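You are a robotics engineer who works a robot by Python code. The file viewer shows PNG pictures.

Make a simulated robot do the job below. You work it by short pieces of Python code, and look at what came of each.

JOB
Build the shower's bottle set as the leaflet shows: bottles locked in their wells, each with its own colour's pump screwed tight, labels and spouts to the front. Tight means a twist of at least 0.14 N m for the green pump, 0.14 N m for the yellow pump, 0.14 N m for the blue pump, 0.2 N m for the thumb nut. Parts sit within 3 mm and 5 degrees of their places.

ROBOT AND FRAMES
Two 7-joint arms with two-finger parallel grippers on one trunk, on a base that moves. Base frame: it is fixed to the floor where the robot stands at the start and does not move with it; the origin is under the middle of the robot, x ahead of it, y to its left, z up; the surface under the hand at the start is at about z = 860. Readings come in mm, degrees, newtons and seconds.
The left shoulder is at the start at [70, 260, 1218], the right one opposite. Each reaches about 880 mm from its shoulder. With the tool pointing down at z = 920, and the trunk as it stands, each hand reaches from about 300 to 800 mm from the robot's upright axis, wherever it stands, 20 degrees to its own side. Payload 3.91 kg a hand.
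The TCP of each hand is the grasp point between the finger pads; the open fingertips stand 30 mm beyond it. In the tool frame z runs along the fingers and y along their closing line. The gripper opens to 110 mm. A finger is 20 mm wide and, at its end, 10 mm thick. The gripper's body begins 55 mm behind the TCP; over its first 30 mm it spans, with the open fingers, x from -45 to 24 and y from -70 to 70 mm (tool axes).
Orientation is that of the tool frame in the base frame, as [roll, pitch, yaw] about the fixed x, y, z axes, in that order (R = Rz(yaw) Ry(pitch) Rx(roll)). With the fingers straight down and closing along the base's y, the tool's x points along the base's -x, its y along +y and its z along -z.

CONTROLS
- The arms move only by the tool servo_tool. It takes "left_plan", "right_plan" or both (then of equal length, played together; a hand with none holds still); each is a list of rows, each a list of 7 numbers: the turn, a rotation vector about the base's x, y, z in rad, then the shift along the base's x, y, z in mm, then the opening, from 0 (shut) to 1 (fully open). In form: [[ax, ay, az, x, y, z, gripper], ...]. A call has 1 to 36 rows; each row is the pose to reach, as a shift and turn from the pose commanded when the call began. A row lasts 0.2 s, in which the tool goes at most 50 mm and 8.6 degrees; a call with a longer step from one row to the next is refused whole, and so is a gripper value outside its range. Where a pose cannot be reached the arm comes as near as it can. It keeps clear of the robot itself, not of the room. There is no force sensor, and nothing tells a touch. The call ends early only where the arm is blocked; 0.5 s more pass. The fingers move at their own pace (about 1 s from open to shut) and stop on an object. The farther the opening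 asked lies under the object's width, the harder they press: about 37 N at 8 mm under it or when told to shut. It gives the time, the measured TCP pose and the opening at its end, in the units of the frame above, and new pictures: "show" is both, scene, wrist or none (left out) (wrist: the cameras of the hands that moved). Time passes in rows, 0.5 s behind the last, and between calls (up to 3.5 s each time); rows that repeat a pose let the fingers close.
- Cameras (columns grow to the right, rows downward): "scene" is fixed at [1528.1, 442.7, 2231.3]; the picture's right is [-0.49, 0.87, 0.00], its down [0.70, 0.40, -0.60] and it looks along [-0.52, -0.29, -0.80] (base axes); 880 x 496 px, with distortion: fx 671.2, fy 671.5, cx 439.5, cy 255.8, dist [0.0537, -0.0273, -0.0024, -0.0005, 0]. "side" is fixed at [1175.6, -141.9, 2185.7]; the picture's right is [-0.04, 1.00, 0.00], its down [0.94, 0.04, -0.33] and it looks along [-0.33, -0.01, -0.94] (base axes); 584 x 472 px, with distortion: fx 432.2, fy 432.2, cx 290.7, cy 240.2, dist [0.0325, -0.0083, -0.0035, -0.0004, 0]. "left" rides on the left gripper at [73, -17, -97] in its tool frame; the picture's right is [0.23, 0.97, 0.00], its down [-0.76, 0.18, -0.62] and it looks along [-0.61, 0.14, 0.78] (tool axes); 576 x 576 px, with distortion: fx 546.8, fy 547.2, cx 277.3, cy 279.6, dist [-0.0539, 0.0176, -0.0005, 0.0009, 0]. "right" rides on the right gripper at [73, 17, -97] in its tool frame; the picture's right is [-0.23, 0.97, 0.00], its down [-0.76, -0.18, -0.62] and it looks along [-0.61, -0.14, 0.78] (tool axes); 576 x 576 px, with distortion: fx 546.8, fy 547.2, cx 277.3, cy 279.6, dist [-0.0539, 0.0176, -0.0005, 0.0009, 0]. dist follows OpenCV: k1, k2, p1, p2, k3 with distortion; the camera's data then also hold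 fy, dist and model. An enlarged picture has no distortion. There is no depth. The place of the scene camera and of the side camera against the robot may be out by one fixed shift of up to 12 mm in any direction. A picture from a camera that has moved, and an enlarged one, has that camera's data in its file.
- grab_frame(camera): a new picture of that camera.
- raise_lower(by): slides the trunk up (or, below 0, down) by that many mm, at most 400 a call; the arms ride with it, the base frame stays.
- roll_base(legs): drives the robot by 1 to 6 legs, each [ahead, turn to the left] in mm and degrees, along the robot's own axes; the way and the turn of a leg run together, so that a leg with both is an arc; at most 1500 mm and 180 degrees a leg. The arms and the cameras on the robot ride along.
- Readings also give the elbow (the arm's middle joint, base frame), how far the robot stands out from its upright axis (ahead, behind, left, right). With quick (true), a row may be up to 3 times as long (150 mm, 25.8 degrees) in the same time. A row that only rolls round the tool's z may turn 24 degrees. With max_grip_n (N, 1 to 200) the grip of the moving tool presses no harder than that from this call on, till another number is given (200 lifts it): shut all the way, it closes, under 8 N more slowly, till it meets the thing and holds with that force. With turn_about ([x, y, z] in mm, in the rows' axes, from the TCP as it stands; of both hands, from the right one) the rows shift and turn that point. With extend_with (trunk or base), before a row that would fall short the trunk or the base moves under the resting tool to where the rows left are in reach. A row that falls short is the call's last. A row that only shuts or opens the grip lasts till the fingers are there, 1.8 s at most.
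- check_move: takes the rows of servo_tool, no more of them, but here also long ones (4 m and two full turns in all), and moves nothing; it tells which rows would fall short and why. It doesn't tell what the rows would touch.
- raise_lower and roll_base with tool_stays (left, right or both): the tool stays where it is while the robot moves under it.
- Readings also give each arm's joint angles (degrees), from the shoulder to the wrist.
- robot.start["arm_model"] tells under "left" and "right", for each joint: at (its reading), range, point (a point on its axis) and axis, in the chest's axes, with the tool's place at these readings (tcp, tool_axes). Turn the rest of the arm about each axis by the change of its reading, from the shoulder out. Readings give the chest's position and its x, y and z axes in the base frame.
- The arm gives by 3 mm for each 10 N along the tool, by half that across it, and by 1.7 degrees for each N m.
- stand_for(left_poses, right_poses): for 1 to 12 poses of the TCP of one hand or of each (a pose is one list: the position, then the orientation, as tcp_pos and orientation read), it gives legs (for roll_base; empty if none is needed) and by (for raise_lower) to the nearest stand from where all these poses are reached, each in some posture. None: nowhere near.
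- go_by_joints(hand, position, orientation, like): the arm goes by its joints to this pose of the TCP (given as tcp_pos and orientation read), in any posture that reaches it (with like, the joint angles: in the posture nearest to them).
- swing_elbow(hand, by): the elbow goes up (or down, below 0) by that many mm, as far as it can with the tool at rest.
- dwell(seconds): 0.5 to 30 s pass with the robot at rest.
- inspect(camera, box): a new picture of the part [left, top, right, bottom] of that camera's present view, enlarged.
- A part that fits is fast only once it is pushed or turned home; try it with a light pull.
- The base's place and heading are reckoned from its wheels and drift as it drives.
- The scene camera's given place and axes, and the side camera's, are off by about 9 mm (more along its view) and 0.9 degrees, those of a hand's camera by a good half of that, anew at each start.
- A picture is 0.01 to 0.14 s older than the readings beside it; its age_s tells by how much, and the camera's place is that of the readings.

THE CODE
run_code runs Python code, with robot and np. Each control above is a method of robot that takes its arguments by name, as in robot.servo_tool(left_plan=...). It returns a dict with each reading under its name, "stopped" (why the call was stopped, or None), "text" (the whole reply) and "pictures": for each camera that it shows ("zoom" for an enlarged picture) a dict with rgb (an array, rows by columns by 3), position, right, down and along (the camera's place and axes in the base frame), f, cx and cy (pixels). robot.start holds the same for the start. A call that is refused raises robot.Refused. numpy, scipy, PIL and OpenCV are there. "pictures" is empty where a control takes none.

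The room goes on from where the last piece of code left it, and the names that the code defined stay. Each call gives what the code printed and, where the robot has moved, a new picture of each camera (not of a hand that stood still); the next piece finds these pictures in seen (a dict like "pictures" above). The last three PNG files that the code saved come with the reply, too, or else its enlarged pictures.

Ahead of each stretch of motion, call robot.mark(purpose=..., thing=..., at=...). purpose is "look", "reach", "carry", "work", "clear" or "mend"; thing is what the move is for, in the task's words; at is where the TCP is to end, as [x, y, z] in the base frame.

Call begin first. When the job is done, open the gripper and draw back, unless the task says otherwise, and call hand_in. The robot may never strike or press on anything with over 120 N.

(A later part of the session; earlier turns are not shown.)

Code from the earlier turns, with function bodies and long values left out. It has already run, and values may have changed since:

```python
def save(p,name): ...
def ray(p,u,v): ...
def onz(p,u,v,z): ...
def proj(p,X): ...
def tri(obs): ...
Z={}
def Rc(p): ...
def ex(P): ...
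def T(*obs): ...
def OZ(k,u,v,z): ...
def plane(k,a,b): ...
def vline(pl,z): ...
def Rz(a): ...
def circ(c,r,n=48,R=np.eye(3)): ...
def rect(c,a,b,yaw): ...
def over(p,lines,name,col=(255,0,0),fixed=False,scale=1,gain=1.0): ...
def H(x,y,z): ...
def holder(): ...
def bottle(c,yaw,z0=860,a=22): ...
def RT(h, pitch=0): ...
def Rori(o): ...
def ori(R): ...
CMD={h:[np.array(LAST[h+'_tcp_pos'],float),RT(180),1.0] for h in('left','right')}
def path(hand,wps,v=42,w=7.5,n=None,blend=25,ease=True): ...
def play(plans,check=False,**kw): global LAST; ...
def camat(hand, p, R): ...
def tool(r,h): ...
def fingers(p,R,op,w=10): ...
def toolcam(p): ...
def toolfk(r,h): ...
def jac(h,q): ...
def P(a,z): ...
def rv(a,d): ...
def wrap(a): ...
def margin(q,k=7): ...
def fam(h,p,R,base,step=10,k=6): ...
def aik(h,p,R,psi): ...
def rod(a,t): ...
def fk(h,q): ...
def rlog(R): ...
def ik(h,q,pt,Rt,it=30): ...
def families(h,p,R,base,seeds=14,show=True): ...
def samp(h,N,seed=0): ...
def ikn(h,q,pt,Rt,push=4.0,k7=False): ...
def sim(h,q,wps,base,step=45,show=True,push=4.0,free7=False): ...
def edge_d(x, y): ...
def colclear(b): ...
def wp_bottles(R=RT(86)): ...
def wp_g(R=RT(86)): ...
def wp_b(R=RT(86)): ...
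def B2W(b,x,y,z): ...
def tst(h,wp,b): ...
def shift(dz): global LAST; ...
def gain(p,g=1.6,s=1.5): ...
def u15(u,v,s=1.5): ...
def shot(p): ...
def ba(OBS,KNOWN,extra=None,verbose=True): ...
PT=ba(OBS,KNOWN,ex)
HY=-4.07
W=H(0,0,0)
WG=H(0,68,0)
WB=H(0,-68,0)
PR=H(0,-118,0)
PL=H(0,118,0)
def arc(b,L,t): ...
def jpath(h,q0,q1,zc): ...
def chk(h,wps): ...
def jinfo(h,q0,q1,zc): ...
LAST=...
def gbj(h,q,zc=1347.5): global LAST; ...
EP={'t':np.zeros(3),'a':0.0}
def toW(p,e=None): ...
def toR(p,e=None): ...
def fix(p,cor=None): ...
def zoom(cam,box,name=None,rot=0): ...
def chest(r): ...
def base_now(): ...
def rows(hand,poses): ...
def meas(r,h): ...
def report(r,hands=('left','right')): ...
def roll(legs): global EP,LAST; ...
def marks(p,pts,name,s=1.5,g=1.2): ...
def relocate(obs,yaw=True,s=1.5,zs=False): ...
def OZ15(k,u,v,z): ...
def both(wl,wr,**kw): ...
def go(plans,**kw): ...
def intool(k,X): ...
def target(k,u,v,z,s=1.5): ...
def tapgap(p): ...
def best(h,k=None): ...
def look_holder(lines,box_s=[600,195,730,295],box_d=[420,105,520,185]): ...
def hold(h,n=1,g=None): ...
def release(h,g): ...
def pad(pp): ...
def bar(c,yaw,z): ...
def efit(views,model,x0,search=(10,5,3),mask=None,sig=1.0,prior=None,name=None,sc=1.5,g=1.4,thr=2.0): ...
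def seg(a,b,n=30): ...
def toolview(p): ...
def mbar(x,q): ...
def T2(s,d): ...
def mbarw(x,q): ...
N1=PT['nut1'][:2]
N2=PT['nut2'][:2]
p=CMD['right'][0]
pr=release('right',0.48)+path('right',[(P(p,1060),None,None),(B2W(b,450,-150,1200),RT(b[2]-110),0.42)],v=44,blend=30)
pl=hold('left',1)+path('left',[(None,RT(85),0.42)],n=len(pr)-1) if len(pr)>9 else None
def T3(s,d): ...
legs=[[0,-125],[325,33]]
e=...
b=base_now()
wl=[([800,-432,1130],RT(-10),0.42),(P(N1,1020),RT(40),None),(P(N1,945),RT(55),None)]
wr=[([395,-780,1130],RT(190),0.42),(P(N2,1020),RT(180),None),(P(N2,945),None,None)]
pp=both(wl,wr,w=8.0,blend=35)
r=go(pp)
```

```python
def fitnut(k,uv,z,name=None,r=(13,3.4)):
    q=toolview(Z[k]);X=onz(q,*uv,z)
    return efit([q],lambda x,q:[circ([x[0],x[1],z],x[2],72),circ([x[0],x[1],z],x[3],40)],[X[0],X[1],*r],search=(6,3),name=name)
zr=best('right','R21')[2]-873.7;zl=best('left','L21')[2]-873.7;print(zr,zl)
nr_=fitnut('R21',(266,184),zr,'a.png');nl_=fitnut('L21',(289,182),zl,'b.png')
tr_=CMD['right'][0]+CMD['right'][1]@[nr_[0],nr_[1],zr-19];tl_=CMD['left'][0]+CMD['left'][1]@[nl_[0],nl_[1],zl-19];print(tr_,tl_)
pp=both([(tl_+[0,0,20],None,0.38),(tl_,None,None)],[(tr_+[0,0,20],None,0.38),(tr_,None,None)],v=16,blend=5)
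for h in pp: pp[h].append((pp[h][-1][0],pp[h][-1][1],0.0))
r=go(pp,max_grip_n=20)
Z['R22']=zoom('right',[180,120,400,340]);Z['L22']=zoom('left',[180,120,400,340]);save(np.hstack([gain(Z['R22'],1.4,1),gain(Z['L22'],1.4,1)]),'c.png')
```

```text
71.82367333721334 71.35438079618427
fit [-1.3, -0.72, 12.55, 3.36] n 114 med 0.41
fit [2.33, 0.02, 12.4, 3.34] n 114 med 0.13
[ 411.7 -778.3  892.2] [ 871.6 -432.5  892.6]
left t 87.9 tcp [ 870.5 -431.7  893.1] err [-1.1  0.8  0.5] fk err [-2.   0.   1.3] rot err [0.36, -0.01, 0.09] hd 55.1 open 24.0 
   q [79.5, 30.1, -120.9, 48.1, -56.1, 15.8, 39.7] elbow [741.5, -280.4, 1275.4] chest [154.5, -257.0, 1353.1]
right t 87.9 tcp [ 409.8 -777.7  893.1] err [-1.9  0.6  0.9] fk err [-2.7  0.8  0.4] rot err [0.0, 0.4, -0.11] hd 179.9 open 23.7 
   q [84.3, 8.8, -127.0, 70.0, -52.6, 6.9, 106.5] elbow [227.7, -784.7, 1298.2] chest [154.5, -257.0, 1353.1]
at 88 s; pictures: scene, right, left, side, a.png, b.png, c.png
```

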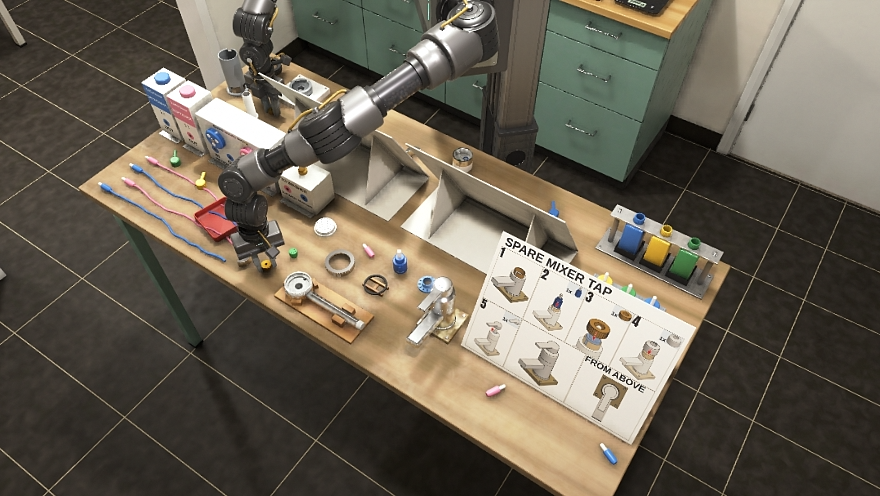

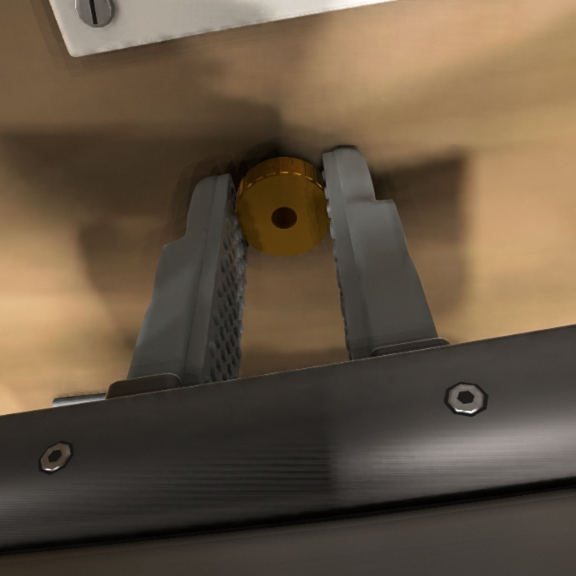

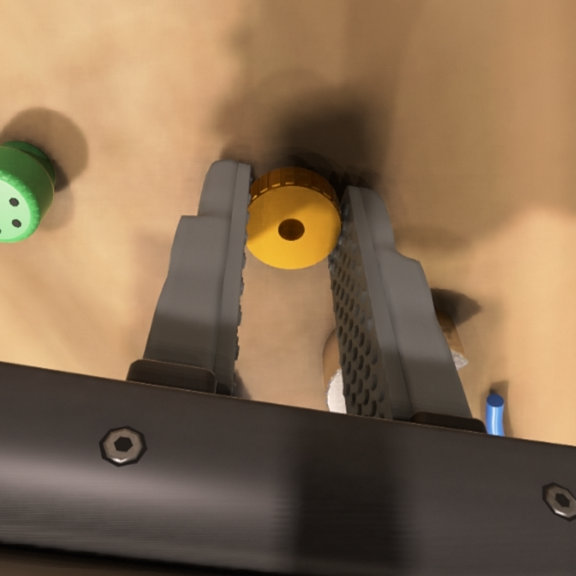

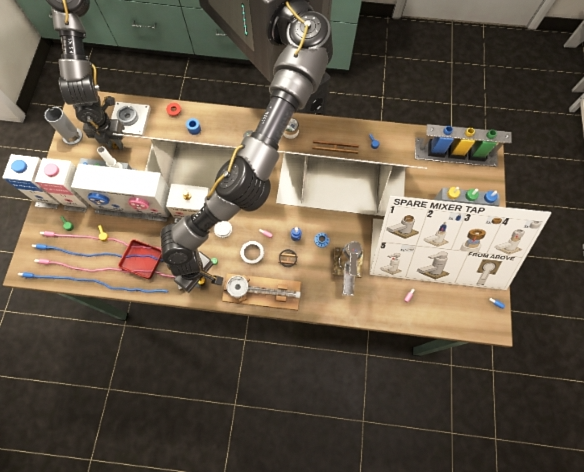

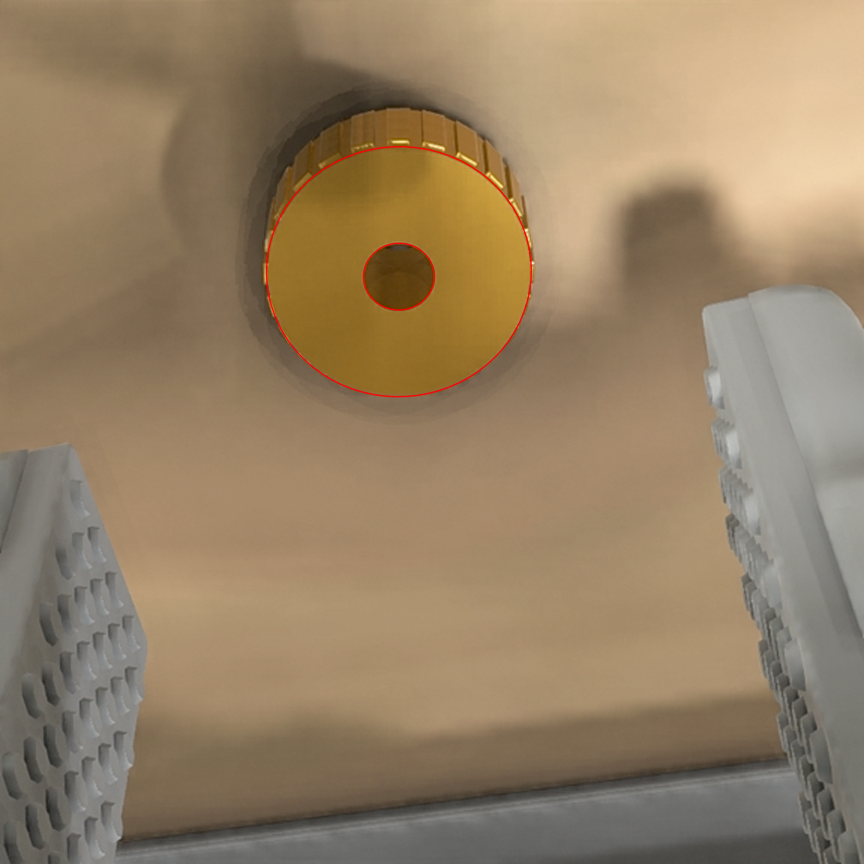

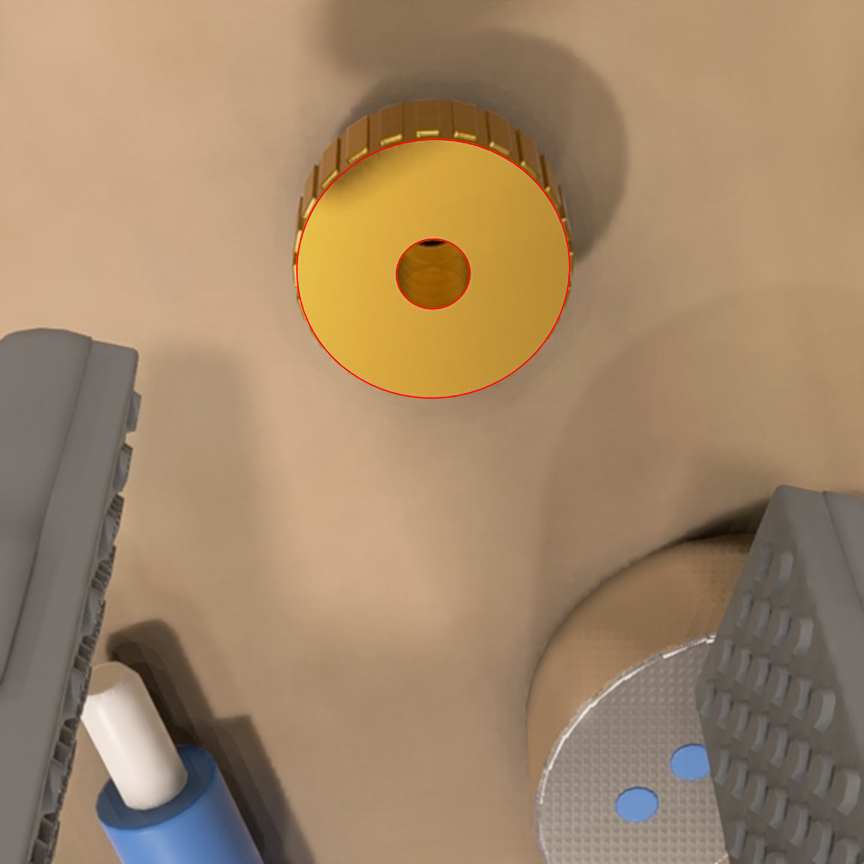

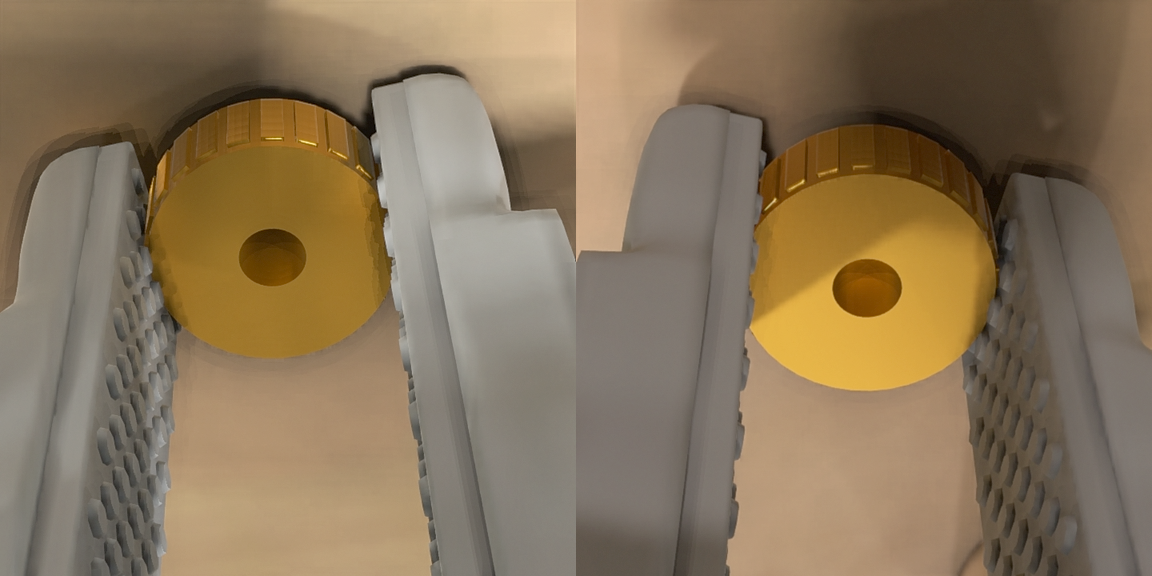

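```python
def fitheld(k,x0,name=None,R=12.48,rh=3.35):
    q=toolview(Z[k]);return efit([q],lambda x,q:[circ(x[:3],R,72)[s] for s in(slice(0,11),slice(26,47),slice(62,73))]+[circ(x[:3],rh,40)],x0,search=(10,5,3),name=name)
nR=fitheld('R22',[0,0,19]);nL=fitheld('L22',[0,0,19])
b=base_now()
robot.mark(purpose='carry',thing='the two thumb nuts to the posts',at=[368,276,1020])
wl=[(P(CMD['left'][0],960),None,None),([830,-432,1100],RT(95),None),(B2W(b,470,260,1195),RT(135),None)]
wr=[(P(CMD['right'][0],960),None,None),([395,-770,1100],RT(220),None),(B2W(b,440,-200,1195),RT(265),None)]
pp=both(wl,wr,w=8.2,blend=30);print(len(pp['left']))
r=go(pp)
PUMP={'yellow':PT['ytip'][:2],'green':PT['gtip'][:2],'blue':PT['btip'][:2]};res=[]
for hd in(30,36,42,48):
  for x,y in((20,40),(60,20),(60,70),(100,50),(20,100),(100,100),(60,130)):
    bb=(x,y,hd,1350);R=RT(hd)
    ws=[tst('right',[(P(PR,1100),R),(P(PR,1000),R)],bb),tst('left',[(P(PL,1100),R),(P(PL,1000),R)],bb),tst('right',[(P(WG,1010),R),(P(WG,1160),R),(P(PUMP['blue'],1160),R),(P(PUMP['blue'],1010),R)],bb),tst('right',[(P(WB,1010),R),(P(WB,1160),R),(P(PUMP['yellow'],1160),R),(P(PUMP['yellow'],1010),R)],bb)]
    res.append((min(ws),ws,bb))
for x in sorted(res,reverse=True)[:8]: print(x)
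```

```text
fit [-0.2, -0.02, 18.28] n 84 med 0.15
fit [-0.33, -0.03, 19.32] n 84 med 0.07
14
left t 91.3 tcp [ 654.3 -429.8 1195.4] err [0.4 2.2 0.4] fk err [-0.2  1.   0.3] rot err [0.28, -0.14, 0.09] hd 135.1 open 24.2 
   q [117.0, 37.8, -107.6, 118.0, -79.8, 18.3, 172.5] elbow [741.9, -216.0, 1487.6] chest [156.8, -257.5, 1353.8]
right t 91.3 tcp [ 285.6 -710.5 1193.8] err [-1.4  0.4 -1.2] fk err [-1.8  0.3  0.3] rot err [-0.01, -0.1, -0.31] hd -95.3 open 23.7 
   q [128.8, 26.8, -123.5, 125.3, -59.1, 20.0, 50.0] elbow [81.6, -790.9, 1559.2] chest [156.8, -257.5, 1353.8]
(13, [13, 20, 13, 18], (20, 100, 42, 1350))
(11, [11, 20, 14, 18], (60, 70, 48, 1350))
(9, [20, 18, 9, 17], (20, 40, 48, 1350))
(8, [14, 20, 8, 19], (100, 50, 48, 1350))
(7, [22, 20, 7, 18], (60, 20, 48, 1350))
(7, [17, 20, 7, 19], (60, 70, 42, 1350))
(7, [10, 20, 7, 19], (60, 130, 36, 1350))
(7, [9, 20, 7, 17], (100, 100, 42, 1350))
at 91 s; pictures: scene, right, left, side
```

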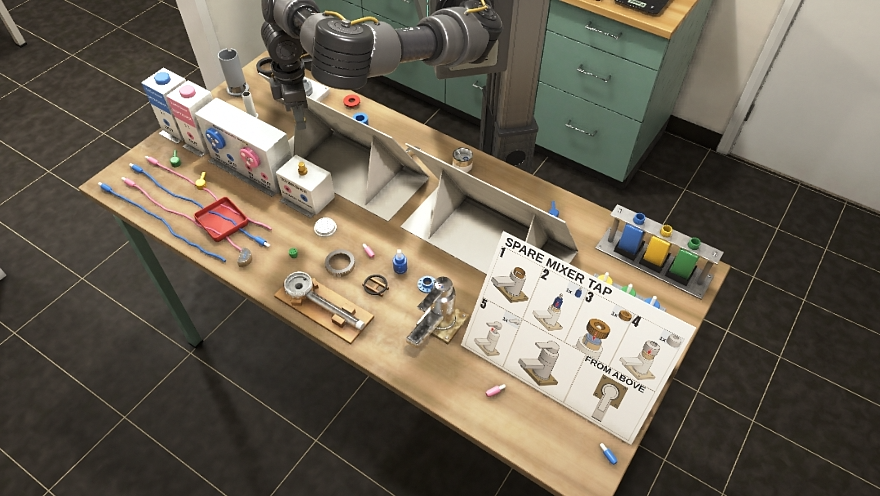

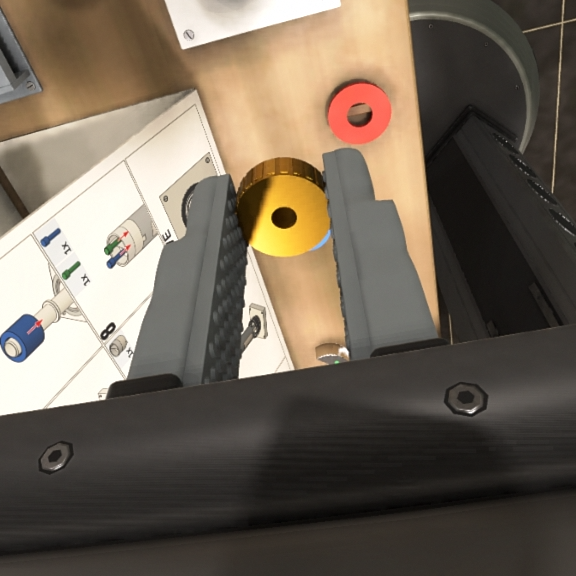

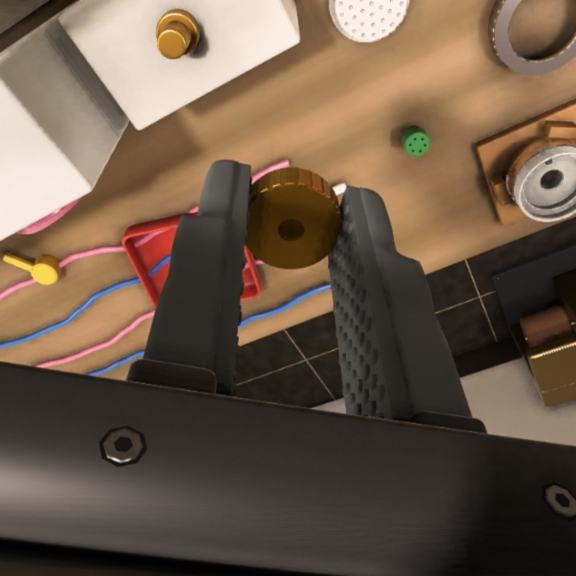

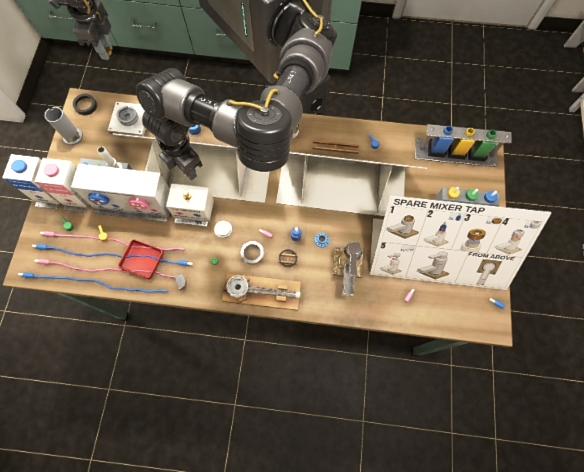

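```python
def legs_to(b,tx,ty,th,back=True):
    d=np.array([tx-b[0],ty-b[1]]);a=np.degrees(np.arctan2(d[1],d[0]))+(180 if back else 0);t=float(2*wrap(a-b[2]));L=np.linalg.norm(d)/np.sinc(t/360)
    return [[round(float(-L if back else L),1),round(t,1)],[0,round(float(wrap(th-b[2]-t)),1)]]
def showlegs(b,legs):
    e=b
    for l in legs:
        print(l,[round(colclear(arc(e,l[0]*s,l[1]*s))) for s in np.linspace(0,1,7)]);e=arc(e,*l)
    print(np.array(e));return e
b=base_now();legs=legs_to(b,28,82,44);showlegs(b,legs)
r=roll(legs)
Z['R23']=zoom('right',[0,0,576,576]);marks(Z['R23'],PT,'a.png');Z['L23']=zoom('left',[0,0,576,576]);marks(Z['L23'],PT,'b.png')
```

```text
[-360.1, -40.9] [41, 68, 91, 108, 120, 126, 127]
[0, 133.9] [127, 155, 195, 241, 272, 226, 182]
[28.2 82.  44. ]
left t 99.7 tcp [ 169.4  608.4 1194.2] err [-1.   0.5 -0.8] fk err [-0.9 -0.6 -0.2] rot err [-0.23, 0.2, 0.02] hd -130.6 open 24.2 
   q [116.3, 38.0, -106.3, 117.7, -80.8, 18.6, 172.3] elbow [-58.9, 668.9, 1483.2] chest [28.5, 83.1, 1351.8]
right t 99.7 tcp [ 475.3  262.7 1195.1] err [-1.2 -0.5  0.1] fk err [ 0.1 -2.   0.6] rot err [-0.1, -0.3, -0.48] hd -1.1 open 23.7 
   q [129.0, 26.7, -123.3, 125.2, -59.5, 20.4, 50.1] elbow [566.9, 49.8, 1557.3] chest [28.5, 83.1, 1351.8]
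base [  25.3   93.2   45.3 1351.8] [28.1, 81.4, 45.5]
scrFL 5 218; scrFR 453 138; scrNL 57 315; postR 448 309; yneck2 195 354; spb 738 147; nB 339 333; nY 196 356; nG 58 378; 
scrNL 14 20;
at 100 s; pictures: scene, right, left, side, a.png, b.png
```

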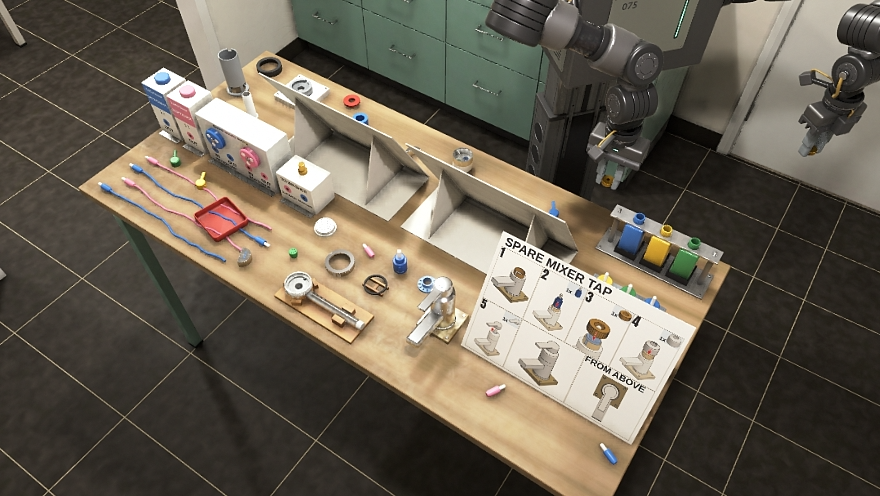

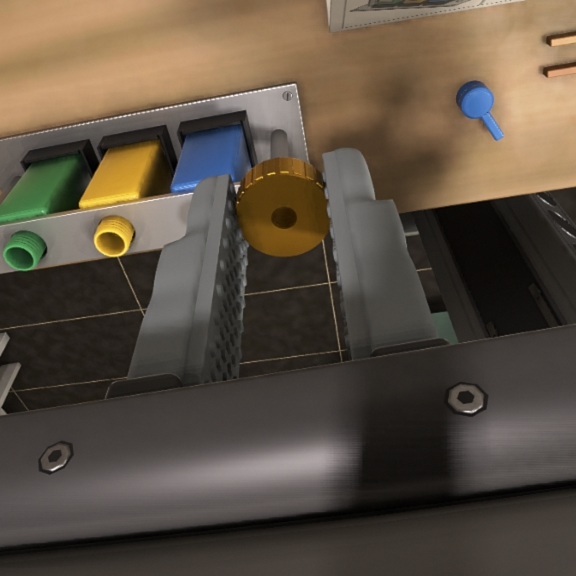

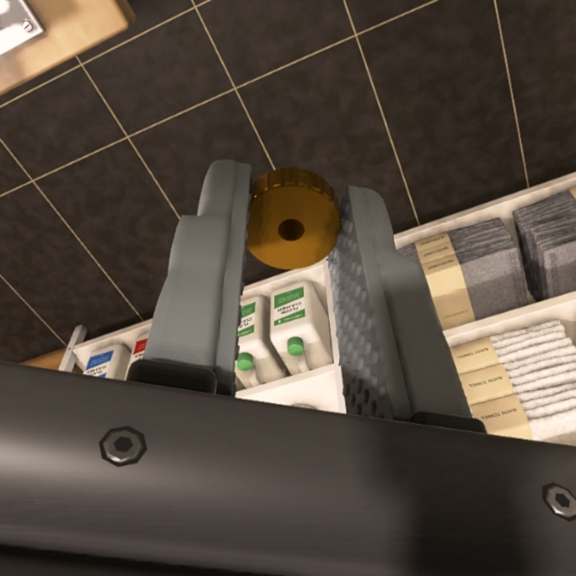

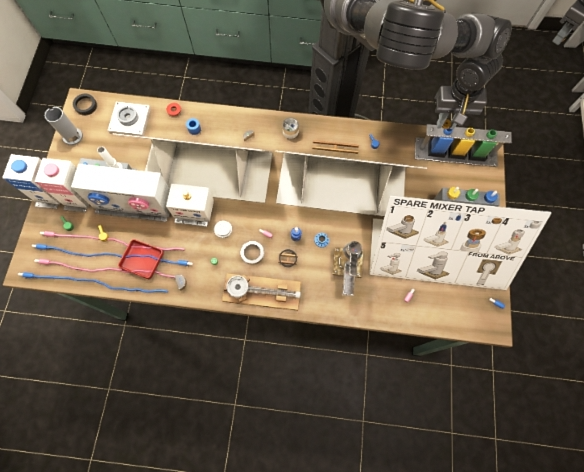

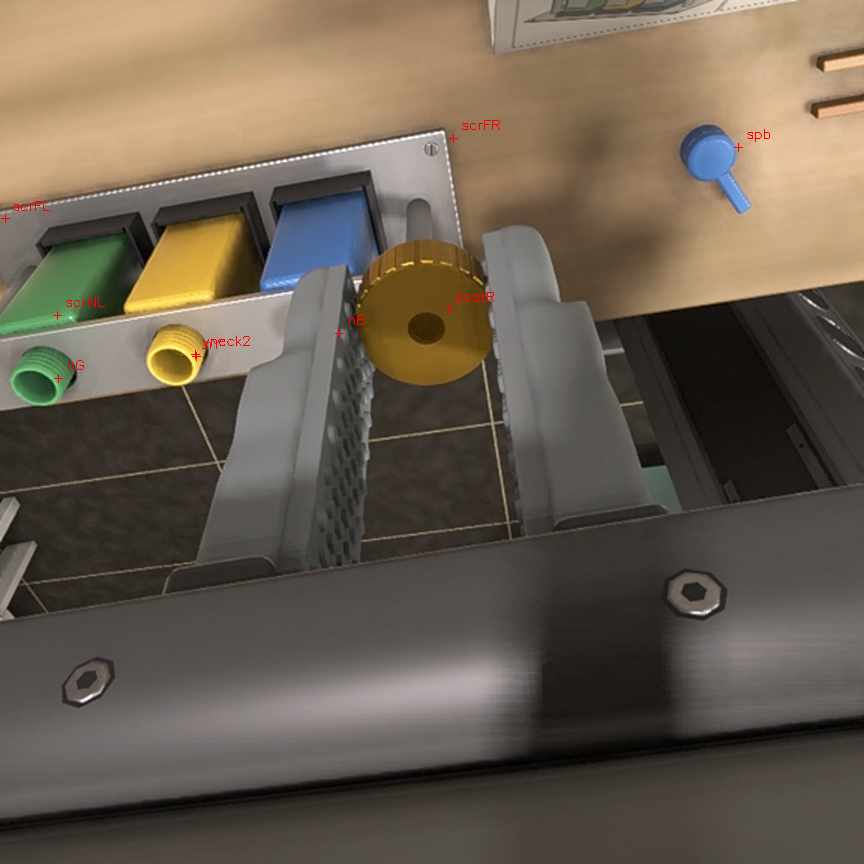

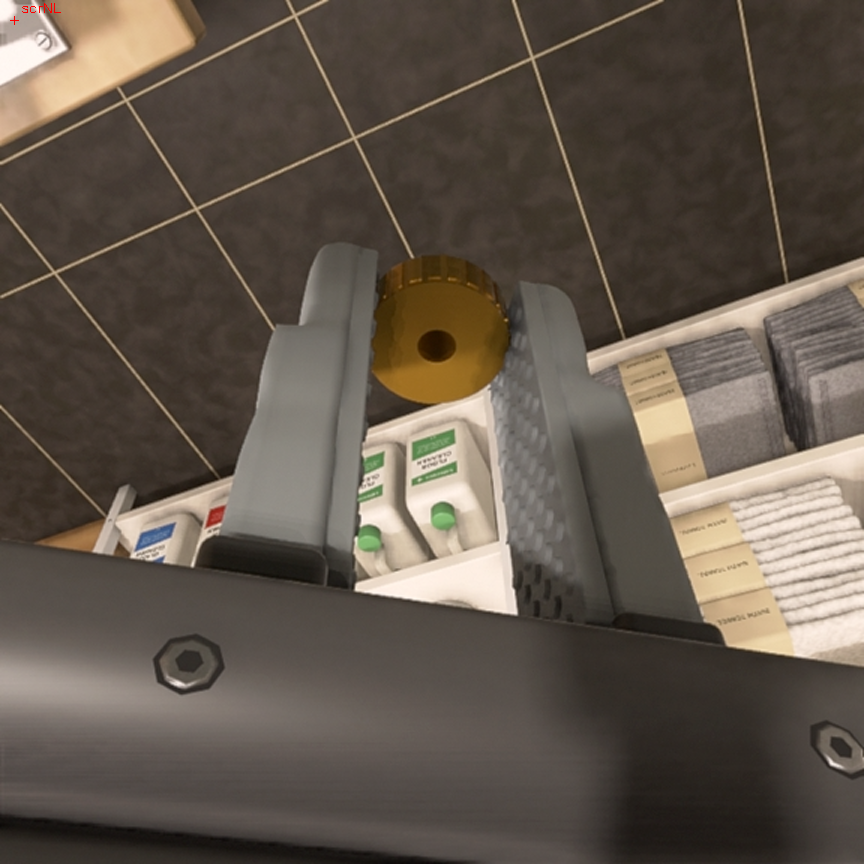

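```python
relocate([('R23',431,149,PT['scrFR']),('R23',708,155,PT['spb']),('R23',173,361,PT['nY']),('R23',38,383,PT['nG']),('L23',43,40,PT['scrNL'])])
CMD['right'][0]=best('right','R23');CMD['left'][0]=best('left','L23')
for h in CMD: CMD[h][1]=RT(np.degrees(np.arctan2(*(meas(LAST,h)[1]+Rz(EP['a'])@toolfk(LAST,h)[1])[[1,0],0])))
def hd(h): return float(np.degrees(np.arctan2(CMD[h][1][1,0],CMD[h][1][0,0])))
b=base_now();print(np.array(b),hd('left'),hd('right'))
q,_,_=sim('left',LAST['left_joint angles'],[(P(PL,1100),RT(hd('left')-20)),(P(PL,1048),RT(hd('left')-20)),(P(PL,1010),RT(hd('left')-20))],b)
hl=hd('left')-20+(162-q[6]);print(hl)
robot.mark(purpose='carry',thing='thumb nut to the left post',at=[float(PL[0]),float(PL[1]),1019])
pl=path('left',[([350,528,1110],RT(hl),None),(P(PL,1080),None,None),(P(PL,1048),None,None)],v=36,blend=15)
pr=path('right',[(None,RT(hd('right')+6.9*len(pl)),None)],n=len(pl))
r=go({'left':pl,'right':pr})
if r:
    Z['L24']=zoom('left',[190,80,390,280],'a.png');look_holder([circ(P(PL,987),3),circ(P(PL,1048-19.3),12.5),circ(P(PL,1048-29.3),12.5)],[670,205,750,275],[485,105,545,160]);save(gain(Z['L24'],1.3),'c.png')
```

```text
drift step [0.71, -11.13, -0.35] total yaw -0.66 res [1.1 2.4 2.7 2.6 2.7]
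[  26.    82.    45.  1351.8] -130.9318781673518 -1.3916405626937411
[ 384.7  511.8 1100. ] -151 q [ 108.    1. -121.   83.  -62.   21.  157.] elbow [ 164.  560. 1454.] err 0.1 margin 10
[ 384.7  511.8 1048. ] -151 q [ 102.    0. -123.   81.  -59.   17.  156.] elbow [ 173.  562. 1417.] err 0.0 margin 23
[ 384.7  511.8 1010. ] -151 q [  98.   -1. -124.   78.  -58.   14.  155.] elbow [ 179.  561. 1388.] err 0.0 margin 22
-143.72585232454415
left t 102.1 tcp [ 385.7  511.6 1048.3] err [ 1.  -0.3  0.3] fk err [ 0.4  0.2 -0.2] rot err [-0.16, 0.38, 0.07] hd -143.7 open 24.2 
   q [99.2, 1.2, -116.8, 78.8, -65.8, 14.4, 159.7] elbow [168.2, 569.6, 1397.9] chest [27.8, 84.3, 1352.2]
right t 102.1 tcp [ 476.9  248.6 1194.6] err [-1.3  0.5 -0.7] fk err [-1.4  0.2 -0.5] rot err [0.28, -0.11, 0.13] hd 67.7 open 23.7 
   q [130.1, 26.2, -125.3, 125.6, -57.2, 20.1, -18.6] elbow [560.9, 54.0, 1567.3] chest [27.8, 84.3, 1352.2]
at 102 s; pictures: scene, right, left, side, a.png, b.png, c.png
```

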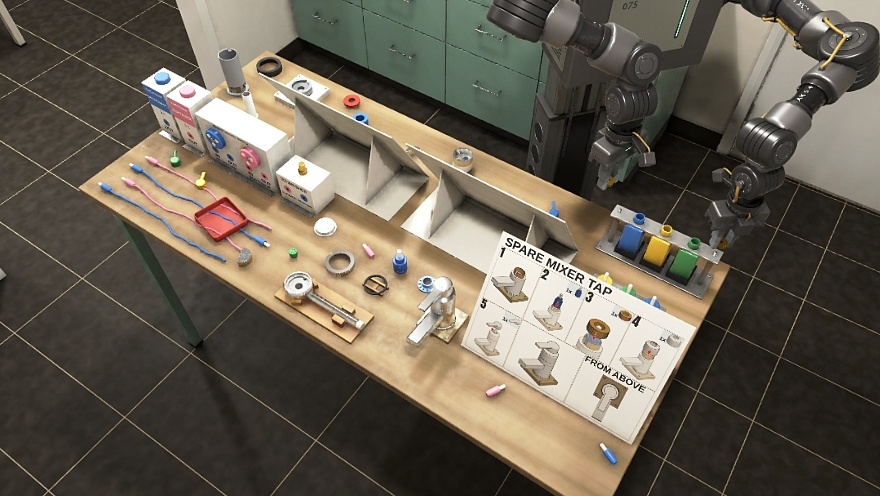

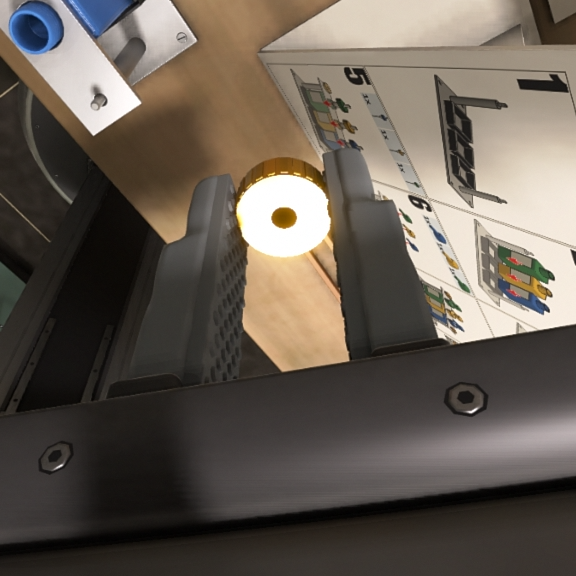

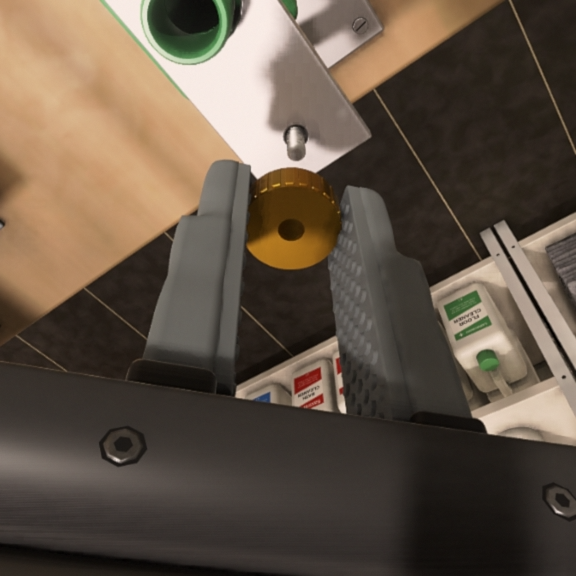

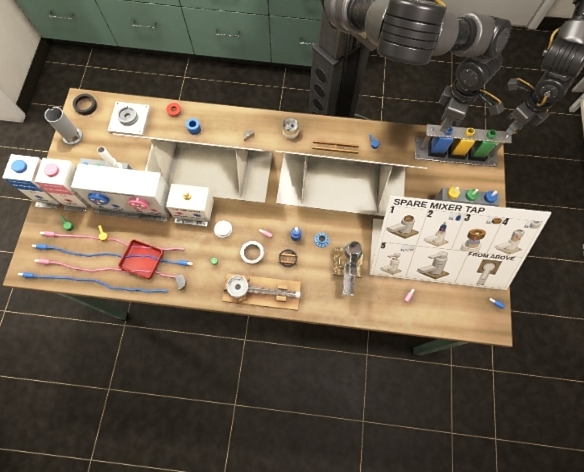

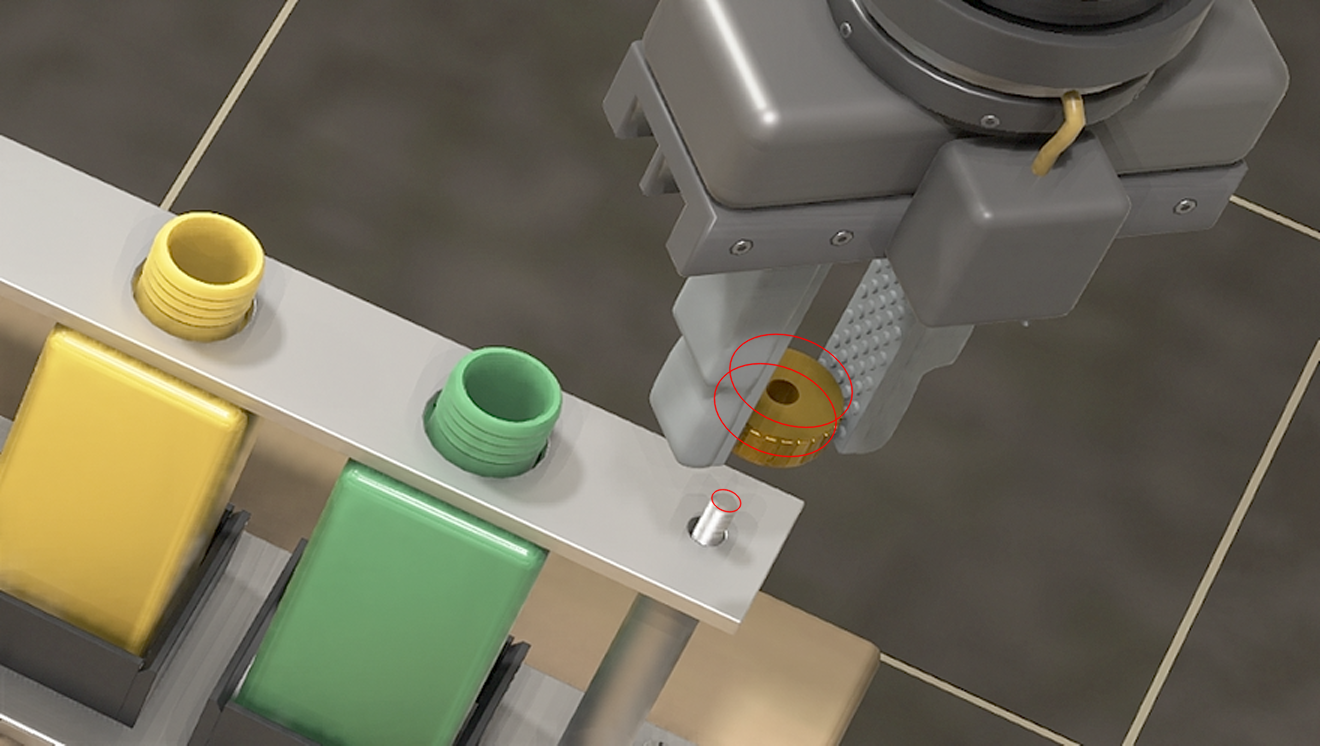

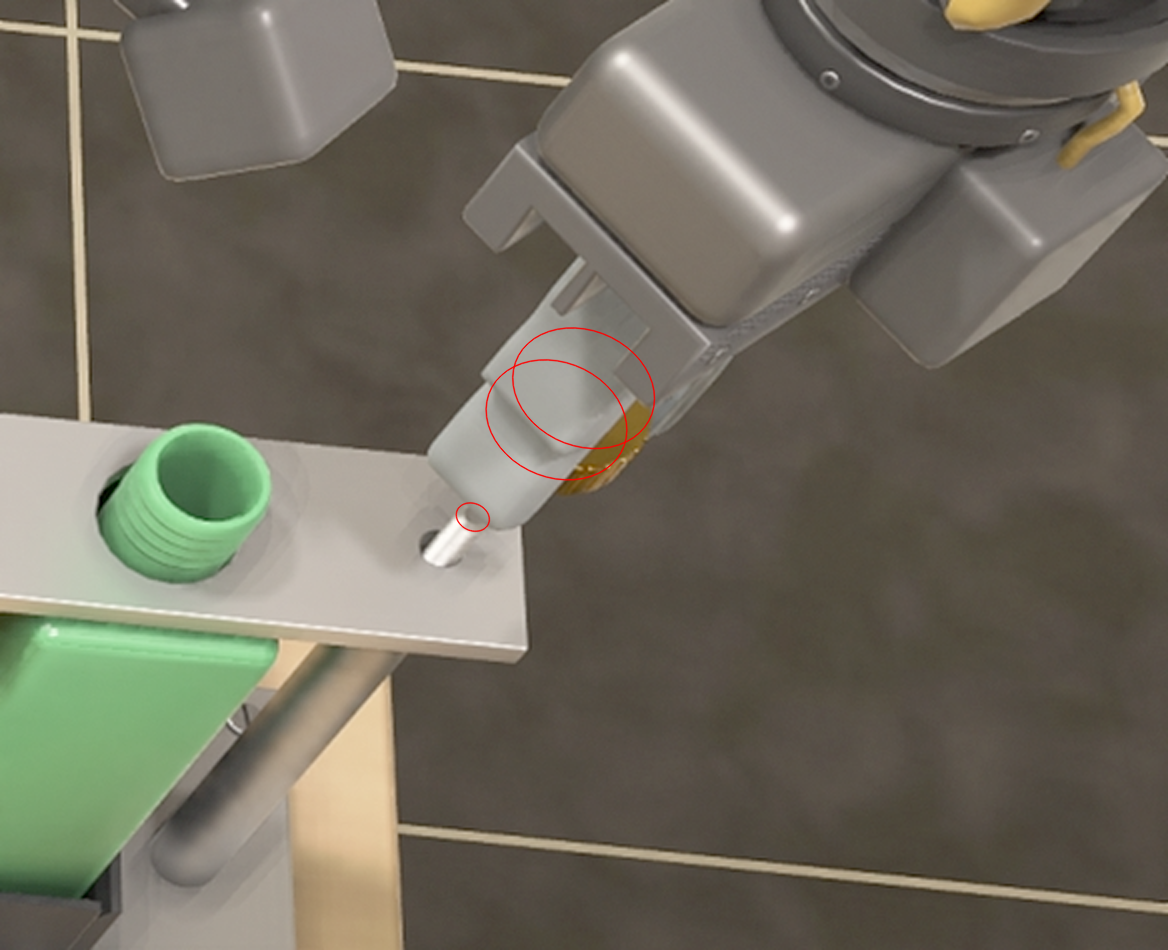

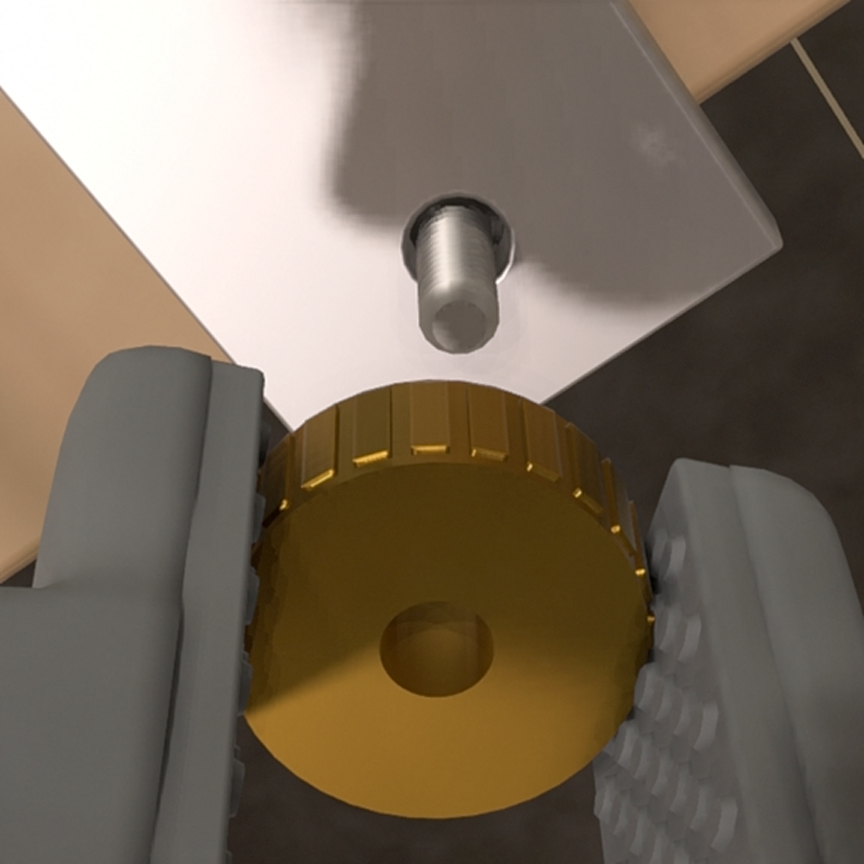

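```python
nL=fitheld('L24',nL)
zt=best('left','L24')[2];q=toolview(Z['L24']);st=onz(q,*u15(460,326),zt-986.8);print('stud in tool',st,'world shift',CMD['left'][1]@(st-nL))
X=OZ('Sx',*u15(782,392),zt-nL[2]);print('scene: nut',X,'shift',PT['postL']-X)
# joint fit: nut hole from scene + wrist geometry
for dz in(-1,0,1):
    st2=onz(q,*u15(460,326),zt+dz-986.8);X=OZ('Sx',*u15(782,392),zt+dz-nL[2]);print(dz,(CMD['left'][1]@(st2-nL))[:2].round(2).tolist(),(PT['postL']-X)[:2].round(2).tolist())
# bar hole radius and bar top from the same picture
xh=efit([q],lambda x,q:[circ([x[0],x[1],zt-975.6],x[2],40)[s] for s in(slice(0,14),slice(27,41))],[*onz(q,*u15(458,245),zt-975.6)[:2],4],search=(4,2),name='a.png')
```

```text
fit [-0.38, -0.04, 19.23] n 79 med 0.2
stud in tool [ 0.7  2.3 61.2] world shift [ -2.2   1.2 -41.9]
scene: nut [ 388.8  511.1 1028.7] shift [ -4.1   1.  -42. ]
-1 [-2.52, 0.85] [-3.16, 0.9]
0 [-2.24, 1.23] [-4.1, 0.97]
1 [-1.95, 1.62] [-5.05, 1.03]
fit [1.71, 2.02, 4.14] n 28 med 0.28
at 102 s; pictures: a.png
```

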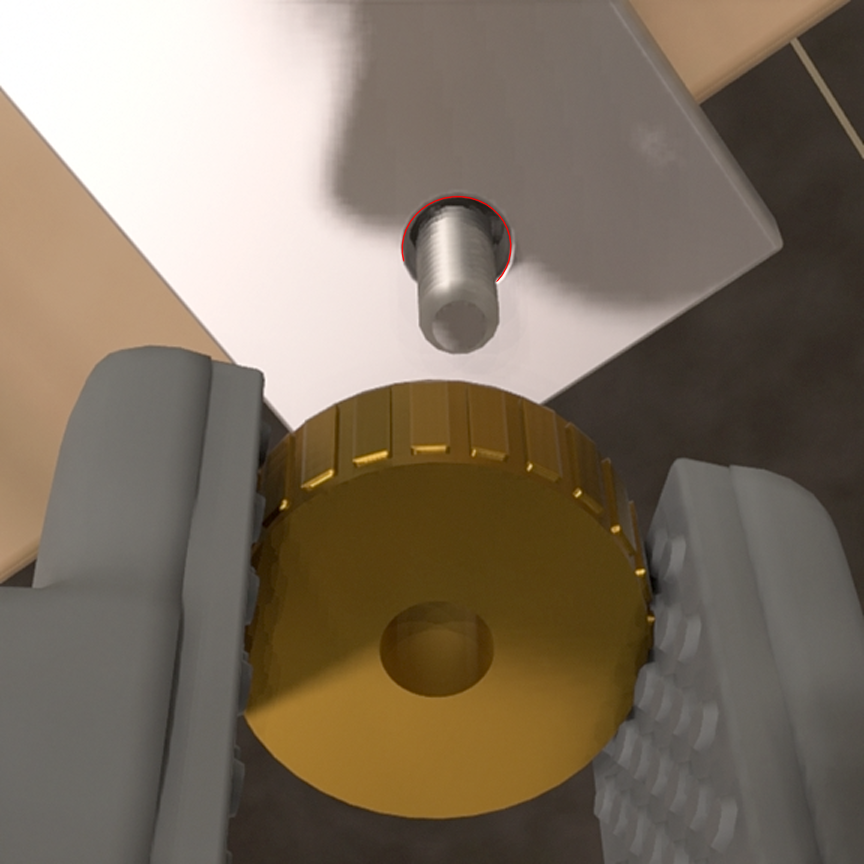

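```python
def zbar(k,x0,name=None):
    """fit the bar's top face (two long edges + near end) in the tool frame; x = hole x,y,z and heading"""
    q=toolview(Z[k]);return q
p=CMD['left'][0]+[-2.75,0.8,0];Z0L=CMD['left'][0][2]-26.7   # CMD z at first touch
pl=path('left',[(p-[0,0,15],None,None),(p-[0,0,24],None,None)],v=12,blend=1,ease=False)+[(p-[0,0,d],CMD['left'][1],0.0) for d in(26.5,28.3,29.7)]
pr=path('right',[(None,RT(hd('right')+6.0*len(pl)),None)],n=len(pl))
r=go({'left':pl,'right':pr})
Z['L25']=zoom('left',[150,0,450,300]);fitheld('L25',nL,'c.png');look_holder([circ(P(PL,987),3)],[670,205,750,275],[485,105,545,160]);print(best('left','L25')-CMD['left'][0])
```

```text
left t 103.8 tcp [ 381.6  513.  1017.4] err [-0.3  0.4 -0.9] fk err [ 0.5  1.1 -0.2] rot err [-0.13, 0.52, 0.07] hd -143.7 open 24.2 
   q [96.0, 1.2, -117.8, 77.5, -64.4, 12.0, 158.9] elbow [168.9, 571.4, 1375.1] chest [28.3, 84.1, 1352.0]
right t 103.8 tcp [ 477.5  249.1 1194.8] err [-0.7  1.  -0.5] fk err [-0.2  0.8 -0.3] rot err [0.1, 0.02, 0.03] hd 103.6 open 23.7 
   q [130.5, 26.0, -126.0, 125.3, -56.5, 20.4, -54.7] elbow [559.6, 51.5, 1568.6] chest [28.3, 84.1, 1352.0]
fit [-0.3, -0.08, 19.14] n 84 med 0.1
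[-0.2  0.6 -0.1]
at 104 s; pictures: scene, right, left, side, c.png, a.png, b.png
```

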